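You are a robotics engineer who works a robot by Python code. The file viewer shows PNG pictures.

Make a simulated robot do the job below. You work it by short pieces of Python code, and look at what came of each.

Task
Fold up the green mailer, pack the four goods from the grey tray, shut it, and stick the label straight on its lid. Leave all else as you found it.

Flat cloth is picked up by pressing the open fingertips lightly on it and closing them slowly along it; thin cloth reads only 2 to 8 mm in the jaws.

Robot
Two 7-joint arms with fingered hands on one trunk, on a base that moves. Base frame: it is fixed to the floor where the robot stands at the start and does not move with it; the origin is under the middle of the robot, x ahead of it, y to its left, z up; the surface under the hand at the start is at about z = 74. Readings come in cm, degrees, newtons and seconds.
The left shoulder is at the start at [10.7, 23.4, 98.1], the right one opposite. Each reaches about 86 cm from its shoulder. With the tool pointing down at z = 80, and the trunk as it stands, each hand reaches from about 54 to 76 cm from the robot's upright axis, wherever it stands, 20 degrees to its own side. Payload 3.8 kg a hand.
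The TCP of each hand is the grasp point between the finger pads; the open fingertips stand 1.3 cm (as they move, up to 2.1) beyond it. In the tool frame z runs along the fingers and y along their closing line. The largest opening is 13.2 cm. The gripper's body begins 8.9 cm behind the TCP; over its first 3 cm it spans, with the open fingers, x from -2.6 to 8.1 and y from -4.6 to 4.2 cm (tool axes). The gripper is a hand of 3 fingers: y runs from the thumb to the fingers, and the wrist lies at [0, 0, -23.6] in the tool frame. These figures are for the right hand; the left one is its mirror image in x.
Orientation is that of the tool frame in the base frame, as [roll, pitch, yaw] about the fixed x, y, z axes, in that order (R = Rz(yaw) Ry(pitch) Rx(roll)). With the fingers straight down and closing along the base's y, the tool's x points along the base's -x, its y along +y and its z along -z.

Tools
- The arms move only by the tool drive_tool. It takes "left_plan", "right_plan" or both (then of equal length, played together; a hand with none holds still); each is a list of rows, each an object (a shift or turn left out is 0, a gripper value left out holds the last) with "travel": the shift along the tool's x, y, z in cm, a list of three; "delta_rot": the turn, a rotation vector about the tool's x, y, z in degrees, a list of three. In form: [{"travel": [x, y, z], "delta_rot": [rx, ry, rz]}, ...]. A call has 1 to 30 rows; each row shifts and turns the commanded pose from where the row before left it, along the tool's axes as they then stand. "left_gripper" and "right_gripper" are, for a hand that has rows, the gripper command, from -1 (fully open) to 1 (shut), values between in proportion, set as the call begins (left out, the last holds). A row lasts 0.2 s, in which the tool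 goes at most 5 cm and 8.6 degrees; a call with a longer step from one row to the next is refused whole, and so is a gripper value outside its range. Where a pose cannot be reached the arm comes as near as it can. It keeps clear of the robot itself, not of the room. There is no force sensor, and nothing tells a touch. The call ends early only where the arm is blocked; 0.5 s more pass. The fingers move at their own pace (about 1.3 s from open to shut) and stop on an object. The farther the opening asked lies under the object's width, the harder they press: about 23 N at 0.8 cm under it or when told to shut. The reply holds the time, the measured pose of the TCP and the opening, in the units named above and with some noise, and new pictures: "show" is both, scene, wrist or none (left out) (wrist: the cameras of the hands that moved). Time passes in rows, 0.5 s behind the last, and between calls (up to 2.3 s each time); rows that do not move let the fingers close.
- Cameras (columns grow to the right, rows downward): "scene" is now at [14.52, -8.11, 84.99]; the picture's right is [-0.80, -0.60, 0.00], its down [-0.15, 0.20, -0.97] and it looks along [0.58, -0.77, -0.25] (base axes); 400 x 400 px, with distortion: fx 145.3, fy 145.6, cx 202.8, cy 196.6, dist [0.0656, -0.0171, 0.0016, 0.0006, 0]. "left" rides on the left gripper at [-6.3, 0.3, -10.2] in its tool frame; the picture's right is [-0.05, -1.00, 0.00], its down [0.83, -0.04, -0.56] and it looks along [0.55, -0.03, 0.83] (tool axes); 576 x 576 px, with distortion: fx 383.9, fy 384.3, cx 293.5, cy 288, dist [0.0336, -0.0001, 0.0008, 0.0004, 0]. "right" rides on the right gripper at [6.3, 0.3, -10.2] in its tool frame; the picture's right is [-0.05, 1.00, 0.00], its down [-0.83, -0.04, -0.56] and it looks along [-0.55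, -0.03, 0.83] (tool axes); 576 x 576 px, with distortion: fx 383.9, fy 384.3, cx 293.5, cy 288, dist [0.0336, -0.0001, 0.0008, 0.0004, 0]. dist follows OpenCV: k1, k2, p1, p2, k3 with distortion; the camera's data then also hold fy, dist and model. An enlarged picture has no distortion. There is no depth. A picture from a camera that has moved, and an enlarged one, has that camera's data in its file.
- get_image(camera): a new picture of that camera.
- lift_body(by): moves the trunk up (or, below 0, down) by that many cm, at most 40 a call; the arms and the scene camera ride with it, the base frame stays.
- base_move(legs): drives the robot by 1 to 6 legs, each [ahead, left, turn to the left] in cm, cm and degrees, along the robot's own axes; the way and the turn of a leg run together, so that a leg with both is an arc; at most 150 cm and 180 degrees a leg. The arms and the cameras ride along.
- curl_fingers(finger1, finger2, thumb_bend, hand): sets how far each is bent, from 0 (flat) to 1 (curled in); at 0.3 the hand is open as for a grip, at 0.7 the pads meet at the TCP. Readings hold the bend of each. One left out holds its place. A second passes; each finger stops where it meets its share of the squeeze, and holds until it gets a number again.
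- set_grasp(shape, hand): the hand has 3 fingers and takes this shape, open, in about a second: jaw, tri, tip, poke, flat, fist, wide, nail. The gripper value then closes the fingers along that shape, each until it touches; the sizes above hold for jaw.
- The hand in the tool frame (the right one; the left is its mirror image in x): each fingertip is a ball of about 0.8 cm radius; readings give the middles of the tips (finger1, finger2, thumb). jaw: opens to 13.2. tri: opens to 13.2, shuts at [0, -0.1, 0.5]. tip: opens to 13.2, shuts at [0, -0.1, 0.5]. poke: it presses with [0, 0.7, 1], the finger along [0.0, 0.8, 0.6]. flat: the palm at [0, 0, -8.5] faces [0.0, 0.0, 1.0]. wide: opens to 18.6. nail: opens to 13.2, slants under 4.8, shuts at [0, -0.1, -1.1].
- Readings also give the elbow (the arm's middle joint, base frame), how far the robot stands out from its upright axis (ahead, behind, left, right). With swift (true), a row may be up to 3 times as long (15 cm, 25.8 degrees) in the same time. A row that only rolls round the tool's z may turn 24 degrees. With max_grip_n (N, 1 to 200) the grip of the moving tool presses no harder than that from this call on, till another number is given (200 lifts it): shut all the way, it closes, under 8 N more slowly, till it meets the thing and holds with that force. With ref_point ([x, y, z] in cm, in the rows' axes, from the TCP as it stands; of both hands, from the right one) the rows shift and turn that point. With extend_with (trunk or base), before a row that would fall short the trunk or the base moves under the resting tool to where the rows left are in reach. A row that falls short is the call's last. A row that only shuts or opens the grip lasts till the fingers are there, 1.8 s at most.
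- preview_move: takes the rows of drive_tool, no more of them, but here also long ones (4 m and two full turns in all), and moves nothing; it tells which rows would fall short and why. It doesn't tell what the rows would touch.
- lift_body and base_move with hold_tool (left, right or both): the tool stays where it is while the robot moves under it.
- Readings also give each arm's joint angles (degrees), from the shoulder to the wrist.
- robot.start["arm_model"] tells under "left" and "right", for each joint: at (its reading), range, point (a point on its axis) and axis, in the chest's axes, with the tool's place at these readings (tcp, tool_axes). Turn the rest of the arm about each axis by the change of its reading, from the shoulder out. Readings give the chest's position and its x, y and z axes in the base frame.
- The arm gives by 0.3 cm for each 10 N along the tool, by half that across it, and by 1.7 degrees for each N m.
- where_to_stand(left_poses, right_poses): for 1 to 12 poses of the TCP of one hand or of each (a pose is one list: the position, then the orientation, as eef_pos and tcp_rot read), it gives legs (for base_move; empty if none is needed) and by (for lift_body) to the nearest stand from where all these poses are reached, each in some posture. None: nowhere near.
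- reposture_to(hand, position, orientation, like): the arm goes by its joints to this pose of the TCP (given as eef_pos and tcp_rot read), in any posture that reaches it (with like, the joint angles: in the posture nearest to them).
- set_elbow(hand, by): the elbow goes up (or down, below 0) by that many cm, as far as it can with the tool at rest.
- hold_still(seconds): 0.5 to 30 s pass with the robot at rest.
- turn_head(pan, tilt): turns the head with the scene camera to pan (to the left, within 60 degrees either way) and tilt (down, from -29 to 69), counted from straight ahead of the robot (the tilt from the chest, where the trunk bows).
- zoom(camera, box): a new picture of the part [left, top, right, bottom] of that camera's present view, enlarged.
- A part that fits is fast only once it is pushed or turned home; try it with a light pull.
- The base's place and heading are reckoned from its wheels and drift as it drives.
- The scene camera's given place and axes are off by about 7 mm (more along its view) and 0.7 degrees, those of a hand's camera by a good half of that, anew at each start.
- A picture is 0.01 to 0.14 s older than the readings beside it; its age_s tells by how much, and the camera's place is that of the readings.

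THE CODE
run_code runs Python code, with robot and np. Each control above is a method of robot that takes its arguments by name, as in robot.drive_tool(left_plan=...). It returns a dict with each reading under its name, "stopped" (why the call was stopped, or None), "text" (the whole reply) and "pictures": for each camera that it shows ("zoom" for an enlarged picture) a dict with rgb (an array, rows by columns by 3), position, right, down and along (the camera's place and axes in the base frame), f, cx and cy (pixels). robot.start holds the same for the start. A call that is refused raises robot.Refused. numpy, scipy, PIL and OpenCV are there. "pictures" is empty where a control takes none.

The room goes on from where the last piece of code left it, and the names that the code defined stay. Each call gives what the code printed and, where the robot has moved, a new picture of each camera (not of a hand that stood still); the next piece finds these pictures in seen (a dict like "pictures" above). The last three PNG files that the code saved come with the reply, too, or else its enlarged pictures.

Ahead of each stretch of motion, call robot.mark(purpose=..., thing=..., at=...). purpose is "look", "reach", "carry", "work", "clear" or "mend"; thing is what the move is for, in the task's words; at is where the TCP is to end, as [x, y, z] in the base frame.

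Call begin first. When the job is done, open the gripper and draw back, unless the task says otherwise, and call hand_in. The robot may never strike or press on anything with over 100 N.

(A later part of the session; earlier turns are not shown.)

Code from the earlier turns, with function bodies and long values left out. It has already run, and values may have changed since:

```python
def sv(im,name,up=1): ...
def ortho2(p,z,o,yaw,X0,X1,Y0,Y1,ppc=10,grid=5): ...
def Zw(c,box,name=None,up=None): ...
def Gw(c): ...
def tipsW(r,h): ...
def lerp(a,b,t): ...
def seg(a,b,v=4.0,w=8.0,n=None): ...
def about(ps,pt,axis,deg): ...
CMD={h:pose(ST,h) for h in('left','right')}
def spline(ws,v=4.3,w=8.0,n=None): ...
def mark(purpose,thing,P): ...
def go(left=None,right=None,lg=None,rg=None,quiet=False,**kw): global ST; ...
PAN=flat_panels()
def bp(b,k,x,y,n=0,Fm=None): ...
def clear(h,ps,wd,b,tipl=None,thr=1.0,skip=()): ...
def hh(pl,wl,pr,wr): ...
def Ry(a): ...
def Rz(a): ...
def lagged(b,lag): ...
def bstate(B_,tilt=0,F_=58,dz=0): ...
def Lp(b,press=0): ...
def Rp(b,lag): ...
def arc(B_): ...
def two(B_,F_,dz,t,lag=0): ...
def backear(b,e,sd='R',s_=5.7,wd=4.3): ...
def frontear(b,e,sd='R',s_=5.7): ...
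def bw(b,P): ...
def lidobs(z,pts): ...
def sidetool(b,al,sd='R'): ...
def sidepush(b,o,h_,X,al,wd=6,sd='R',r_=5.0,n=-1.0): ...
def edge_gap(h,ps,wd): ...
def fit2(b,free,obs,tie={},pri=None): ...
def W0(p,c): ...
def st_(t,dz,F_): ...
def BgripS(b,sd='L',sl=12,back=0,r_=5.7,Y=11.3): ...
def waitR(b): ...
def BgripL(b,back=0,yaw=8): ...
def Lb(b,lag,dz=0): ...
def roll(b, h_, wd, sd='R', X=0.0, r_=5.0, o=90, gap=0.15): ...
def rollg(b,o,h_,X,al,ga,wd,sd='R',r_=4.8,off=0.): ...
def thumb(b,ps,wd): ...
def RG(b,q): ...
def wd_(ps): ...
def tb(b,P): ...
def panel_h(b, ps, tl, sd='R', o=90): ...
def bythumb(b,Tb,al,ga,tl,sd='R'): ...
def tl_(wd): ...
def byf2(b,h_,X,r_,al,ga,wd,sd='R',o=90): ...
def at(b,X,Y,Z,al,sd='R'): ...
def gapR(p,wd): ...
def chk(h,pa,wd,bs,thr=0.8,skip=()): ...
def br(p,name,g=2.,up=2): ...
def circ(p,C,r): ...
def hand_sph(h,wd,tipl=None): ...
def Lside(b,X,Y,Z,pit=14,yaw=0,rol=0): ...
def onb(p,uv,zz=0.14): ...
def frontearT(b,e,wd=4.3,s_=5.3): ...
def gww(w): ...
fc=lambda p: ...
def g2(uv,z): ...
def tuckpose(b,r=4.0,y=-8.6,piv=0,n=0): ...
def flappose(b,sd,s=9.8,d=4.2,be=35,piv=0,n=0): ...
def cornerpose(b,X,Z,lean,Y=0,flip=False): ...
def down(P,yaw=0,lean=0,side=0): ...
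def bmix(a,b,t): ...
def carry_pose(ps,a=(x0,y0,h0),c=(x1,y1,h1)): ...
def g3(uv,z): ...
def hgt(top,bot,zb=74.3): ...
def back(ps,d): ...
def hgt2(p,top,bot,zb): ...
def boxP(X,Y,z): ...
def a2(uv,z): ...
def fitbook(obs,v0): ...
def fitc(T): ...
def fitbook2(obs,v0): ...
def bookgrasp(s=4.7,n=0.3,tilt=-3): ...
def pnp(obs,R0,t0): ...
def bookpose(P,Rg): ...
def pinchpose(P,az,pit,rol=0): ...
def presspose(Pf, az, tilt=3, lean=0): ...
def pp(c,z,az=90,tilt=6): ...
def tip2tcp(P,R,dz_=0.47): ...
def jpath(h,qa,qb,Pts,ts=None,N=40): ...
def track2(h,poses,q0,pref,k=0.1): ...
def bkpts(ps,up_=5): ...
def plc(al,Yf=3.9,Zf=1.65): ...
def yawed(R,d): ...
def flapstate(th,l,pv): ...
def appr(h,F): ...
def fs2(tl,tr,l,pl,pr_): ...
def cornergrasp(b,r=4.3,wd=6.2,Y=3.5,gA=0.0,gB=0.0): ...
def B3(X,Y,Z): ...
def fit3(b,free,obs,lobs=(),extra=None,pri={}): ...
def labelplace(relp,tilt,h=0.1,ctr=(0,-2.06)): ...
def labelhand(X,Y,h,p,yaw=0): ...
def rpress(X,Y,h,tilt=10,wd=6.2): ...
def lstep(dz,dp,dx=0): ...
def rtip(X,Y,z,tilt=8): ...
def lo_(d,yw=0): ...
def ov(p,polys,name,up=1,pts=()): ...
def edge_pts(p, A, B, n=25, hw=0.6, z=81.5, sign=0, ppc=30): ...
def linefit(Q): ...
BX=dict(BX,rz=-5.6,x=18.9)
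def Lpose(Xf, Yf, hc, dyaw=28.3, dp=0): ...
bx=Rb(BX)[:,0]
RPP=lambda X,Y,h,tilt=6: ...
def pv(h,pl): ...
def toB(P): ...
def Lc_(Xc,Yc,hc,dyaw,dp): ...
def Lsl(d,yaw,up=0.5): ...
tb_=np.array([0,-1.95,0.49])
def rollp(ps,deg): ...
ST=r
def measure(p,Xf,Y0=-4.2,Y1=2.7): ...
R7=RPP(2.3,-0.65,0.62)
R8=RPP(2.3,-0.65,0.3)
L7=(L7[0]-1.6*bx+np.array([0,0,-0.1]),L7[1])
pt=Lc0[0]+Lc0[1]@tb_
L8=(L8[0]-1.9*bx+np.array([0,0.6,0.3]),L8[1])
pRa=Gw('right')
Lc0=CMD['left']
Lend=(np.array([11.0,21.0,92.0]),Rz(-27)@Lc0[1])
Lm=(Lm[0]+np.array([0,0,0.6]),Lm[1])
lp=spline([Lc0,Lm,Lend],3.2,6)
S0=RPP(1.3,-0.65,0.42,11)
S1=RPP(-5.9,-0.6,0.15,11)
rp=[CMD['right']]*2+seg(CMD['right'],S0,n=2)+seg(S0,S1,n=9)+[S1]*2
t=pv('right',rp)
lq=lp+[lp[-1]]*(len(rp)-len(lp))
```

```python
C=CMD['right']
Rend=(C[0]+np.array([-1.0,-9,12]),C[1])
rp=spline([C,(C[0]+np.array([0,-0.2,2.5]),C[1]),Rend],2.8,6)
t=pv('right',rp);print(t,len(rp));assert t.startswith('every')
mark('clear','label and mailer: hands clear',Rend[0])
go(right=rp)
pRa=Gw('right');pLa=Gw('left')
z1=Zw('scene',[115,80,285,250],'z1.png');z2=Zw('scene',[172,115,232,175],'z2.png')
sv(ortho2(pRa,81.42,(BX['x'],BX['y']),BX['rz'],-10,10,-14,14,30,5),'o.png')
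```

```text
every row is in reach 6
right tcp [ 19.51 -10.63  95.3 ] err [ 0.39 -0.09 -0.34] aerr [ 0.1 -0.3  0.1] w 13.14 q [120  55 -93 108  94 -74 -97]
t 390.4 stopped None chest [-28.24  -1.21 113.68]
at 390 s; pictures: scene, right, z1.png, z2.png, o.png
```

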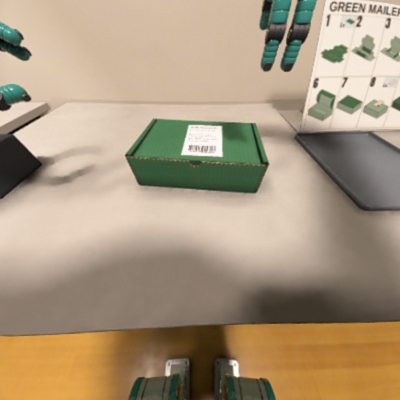

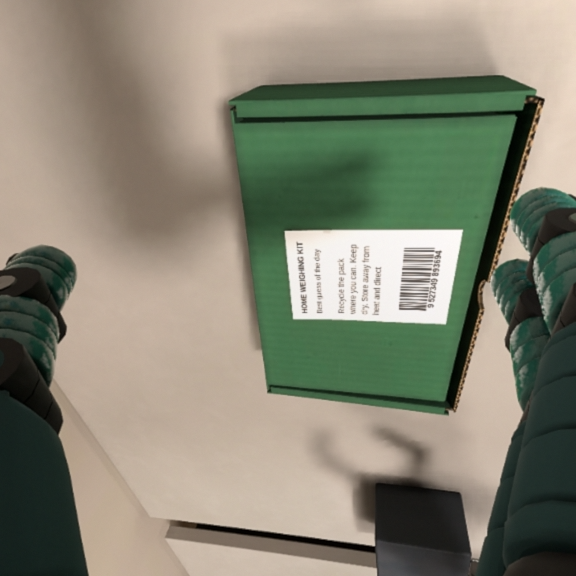

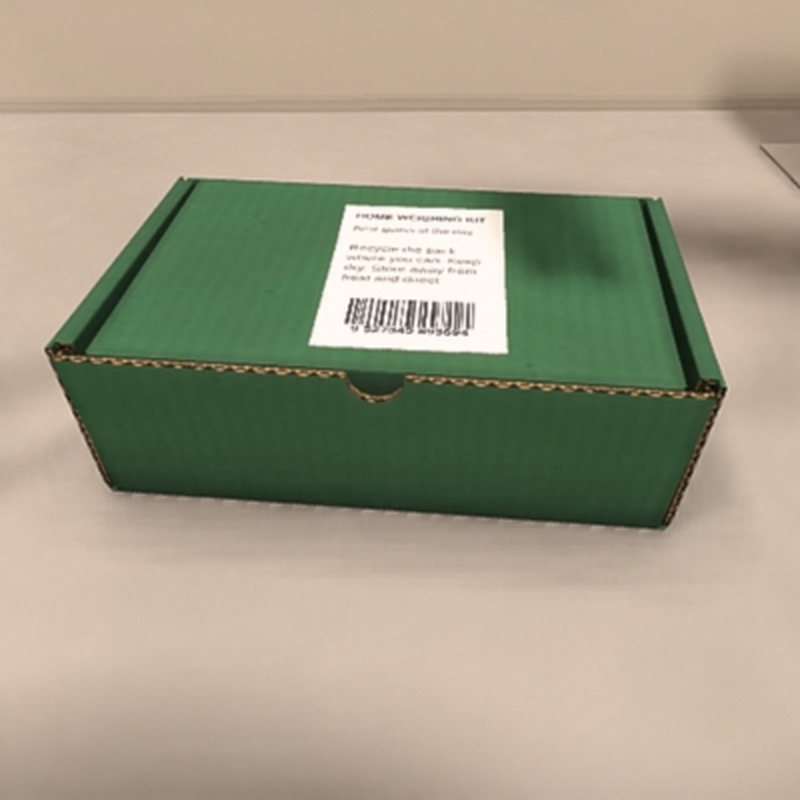

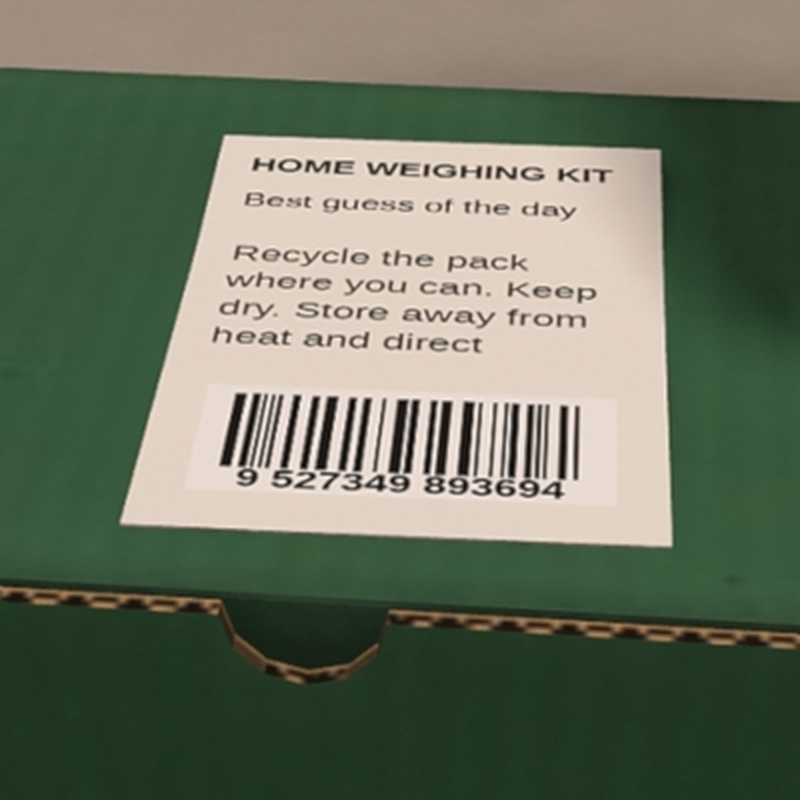

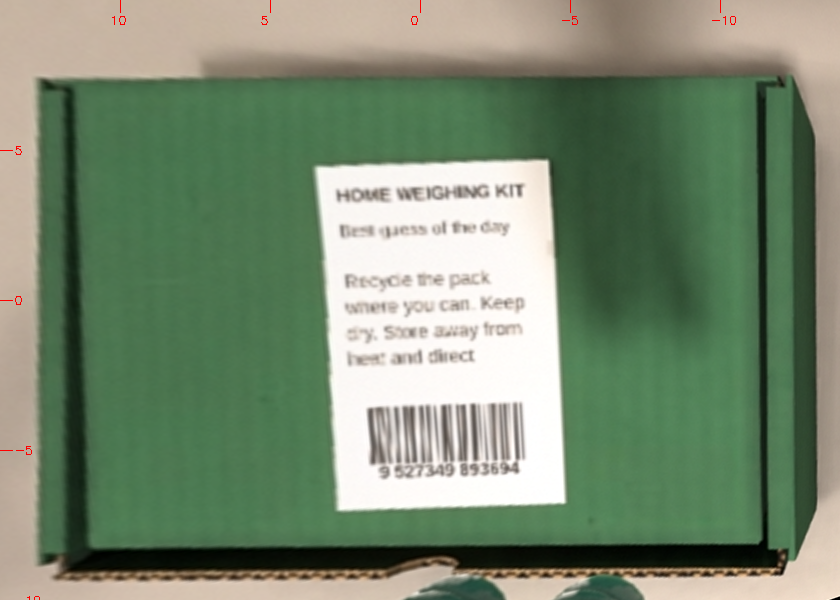

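```python
za=Zw('right',[440,55,570,185],'a.png',1.3)
zb=Zw('left',[380,160,500,300],'b.png',1.3)
zc=Zw('scene',[235,140,285,200],'c.png')
print(PAN['F'],PAN['lid'],PAN['tuck'])
```

```text
('base', (-7.95, 0), (0, 1, 0), [(-7.95, -12.05), (-15.25, -12.05), (-15.25, 12.05), (-7.95, 12.05)]) ('B', (15.3, 0), (0, -1, 0), [(15.3, -11.2), (30.75, -11.3), (30.75, 11.3), (15.3, 11.2)]) ('lid', (30.75, 0), (0, -1, 0), [(30.75, -10.75), (35.5, -10.75), (36.9, -10.2), (37.5, -8.8), (37.5, 8.8), (36.9, 10.2), (35.5, 10.75), (30.75, 10.75)])
at 390 s; pictures: a.png, b.png, c.png
```

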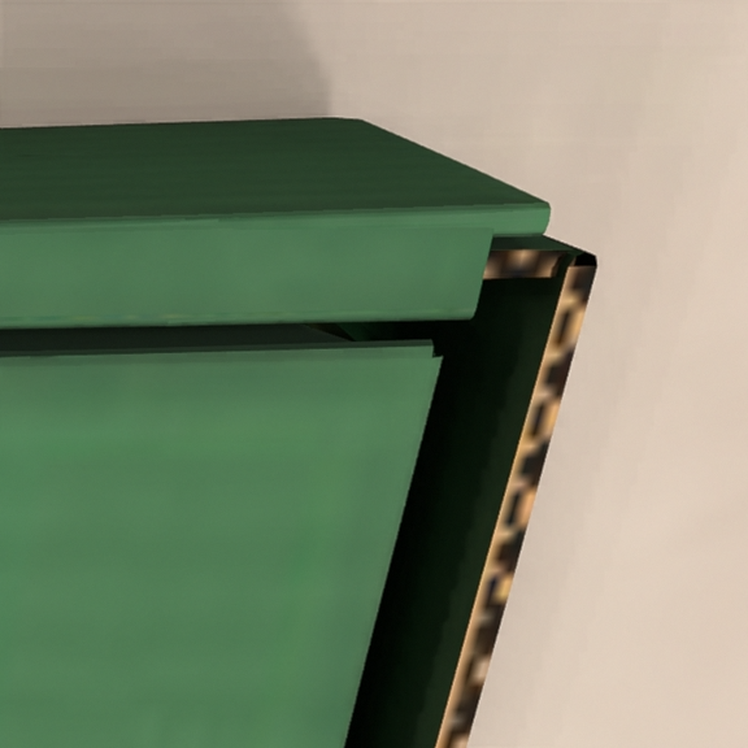

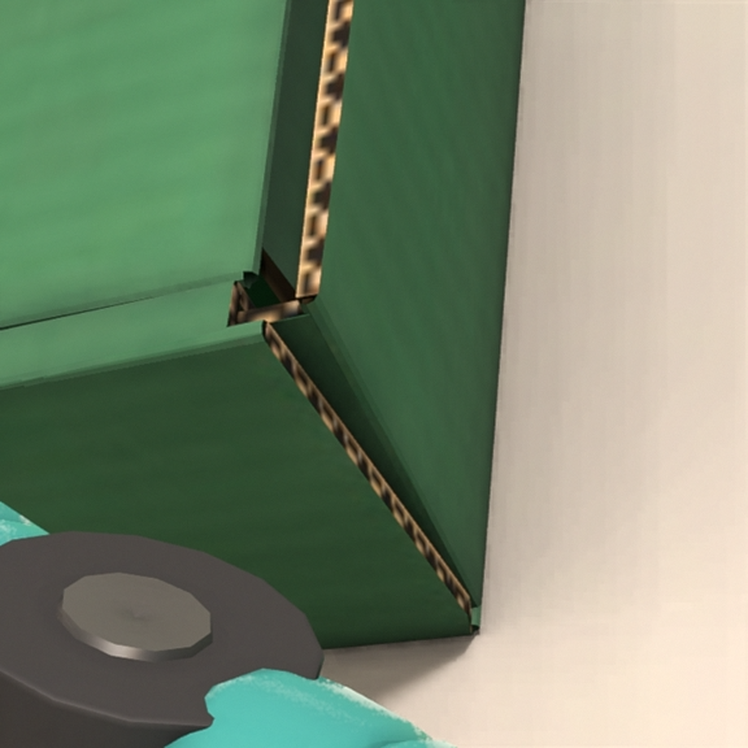

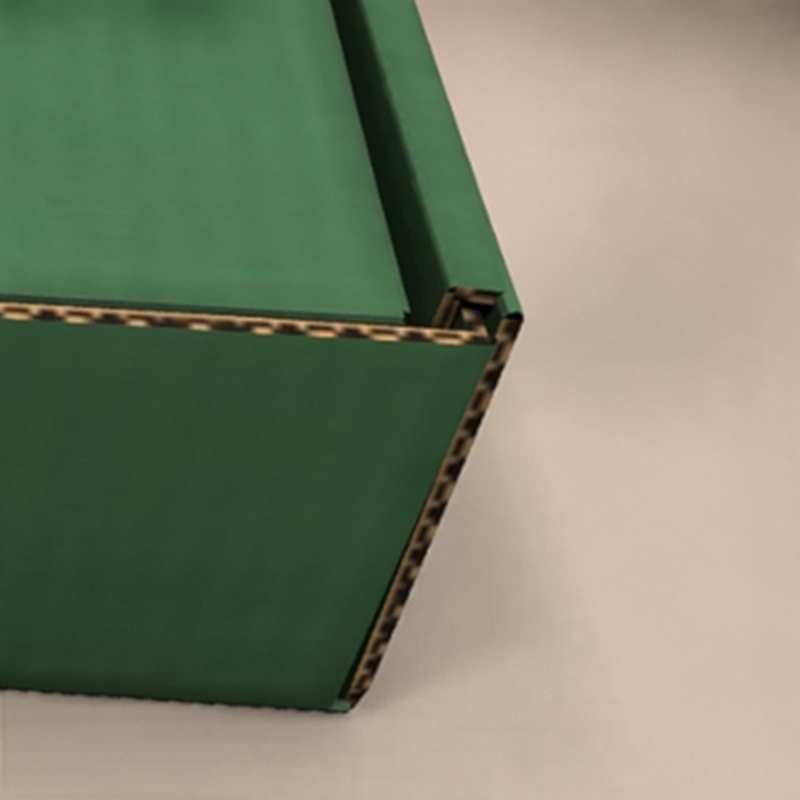

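```python
C=CMD['left'];Lf=(C[0]+np.array([0,2,3.5]),C[1])
lp=seg(C,Lf,n=5)
t=pv('left',lp);print(t,clear('left',Lf,13,BX,thr=4));assert t.startswith('every')
mark('clear','mailer: left hand open and clear',Lf[0])
go(left=lp,lg=gww(13))
pS=Gw('scene');sv(pS['rgb'],'s.png',2)
z1=Zw('scene',[115,80,285,250],'z1.png')
pRa=Gw('right')
def ang_of(A,B,hw=0.5,z=81.42,**k):
    Q=edge_pts(pRa,bp(BX,'base',*A,7.4)[:2],bp(BX,'base',*B,7.4)[:2],40,hw,z=z,**k);m,a,s,n=linefit(Q);return round(a%180-90,2),toB(np.r_[m,z]).round(2)[:2]
print('label far',ang_of((4.6,-3.8),(4.5,2.9)),'lid back',ang_of((7.45,-10),(7.4,10),0.3))
print('label near',ang_of((-6.8,-4.3),(-7.0,2.3),0.4),'lid front',ang_of((-8.05,-10),(-8.2,10),0.3))
```

```text
every row is in reach {}
left tcp [11.12 22.74 95.11] err [ 0.12 -0.26 -0.39] aerr [ 0.1 -0.6 -0. ] w 13.03 q [ -1  77   8 121 139 -38 -26]
t 391.7 stopped None chest [-28.25  -1.23 113.69]
label far (np.float64(-4.02), array([ 4.58, -0.52])) lid back (np.float64(-5.34), array([7.46, 0.  ]))
label near (np.float64(-3.71), array([-6.91, -0.93])) lid front (np.float64(-5.19), array([-8.2, -0. ]))
at 392 s; pictures: scene, left, s.png, z1.png
```

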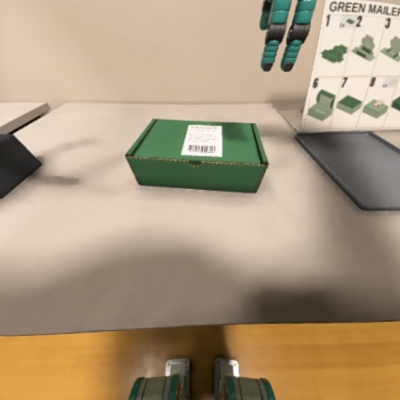

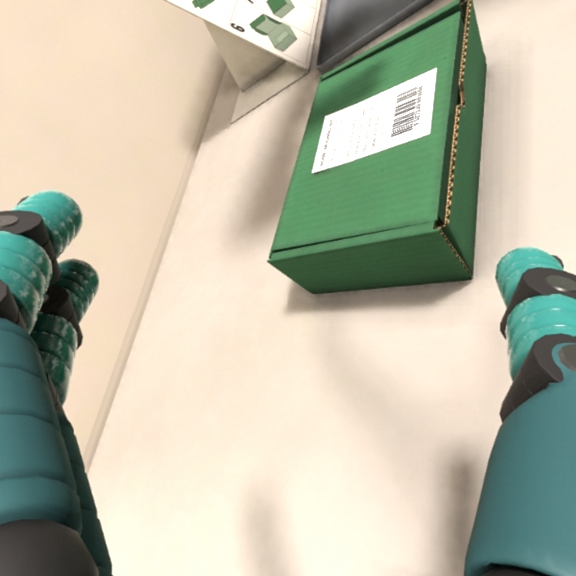

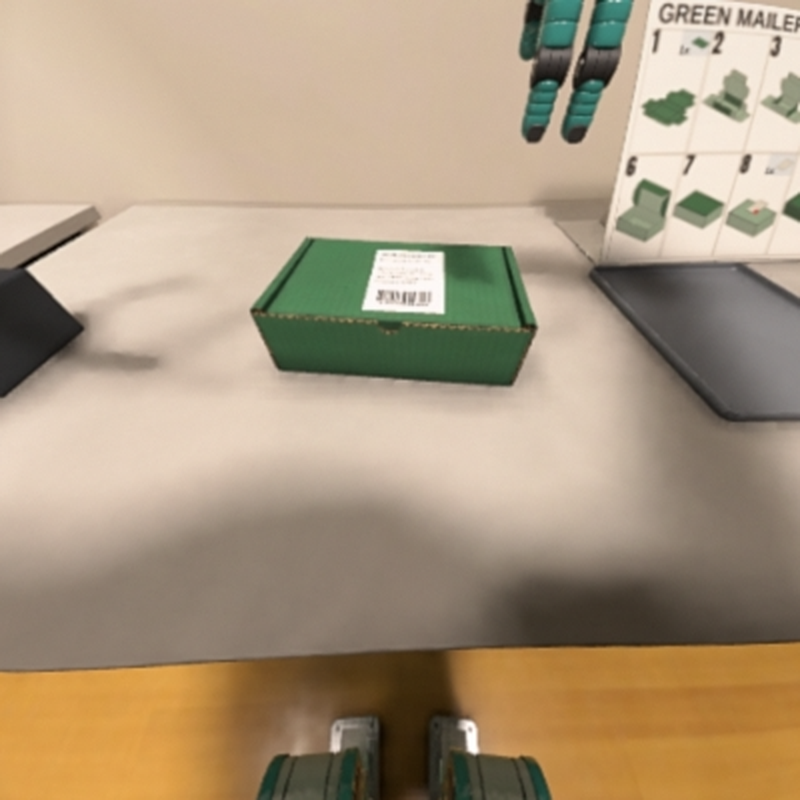

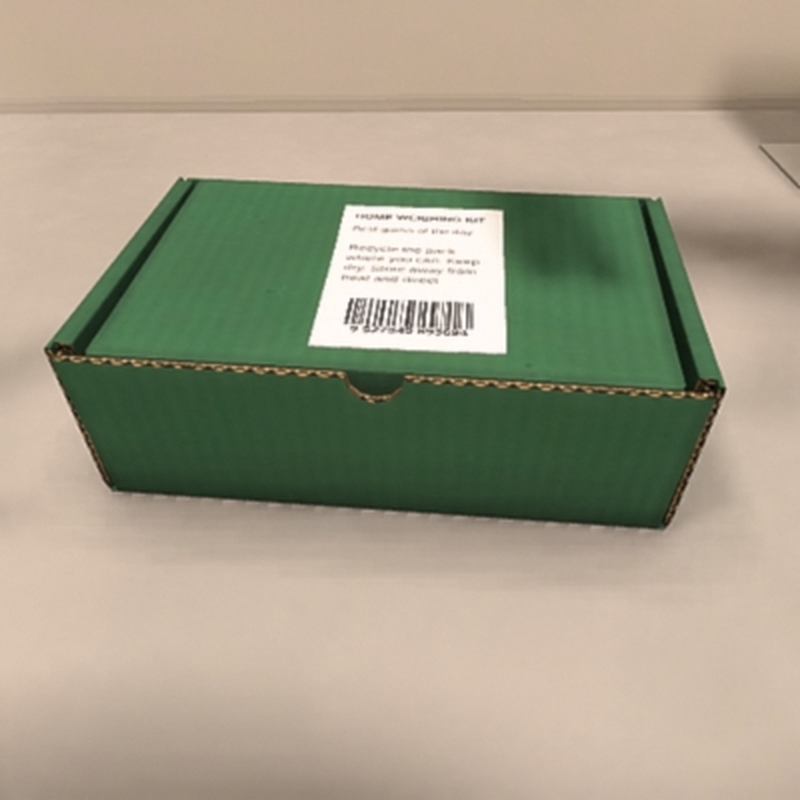

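Request:
hand_in()

```text
Handed in.
```

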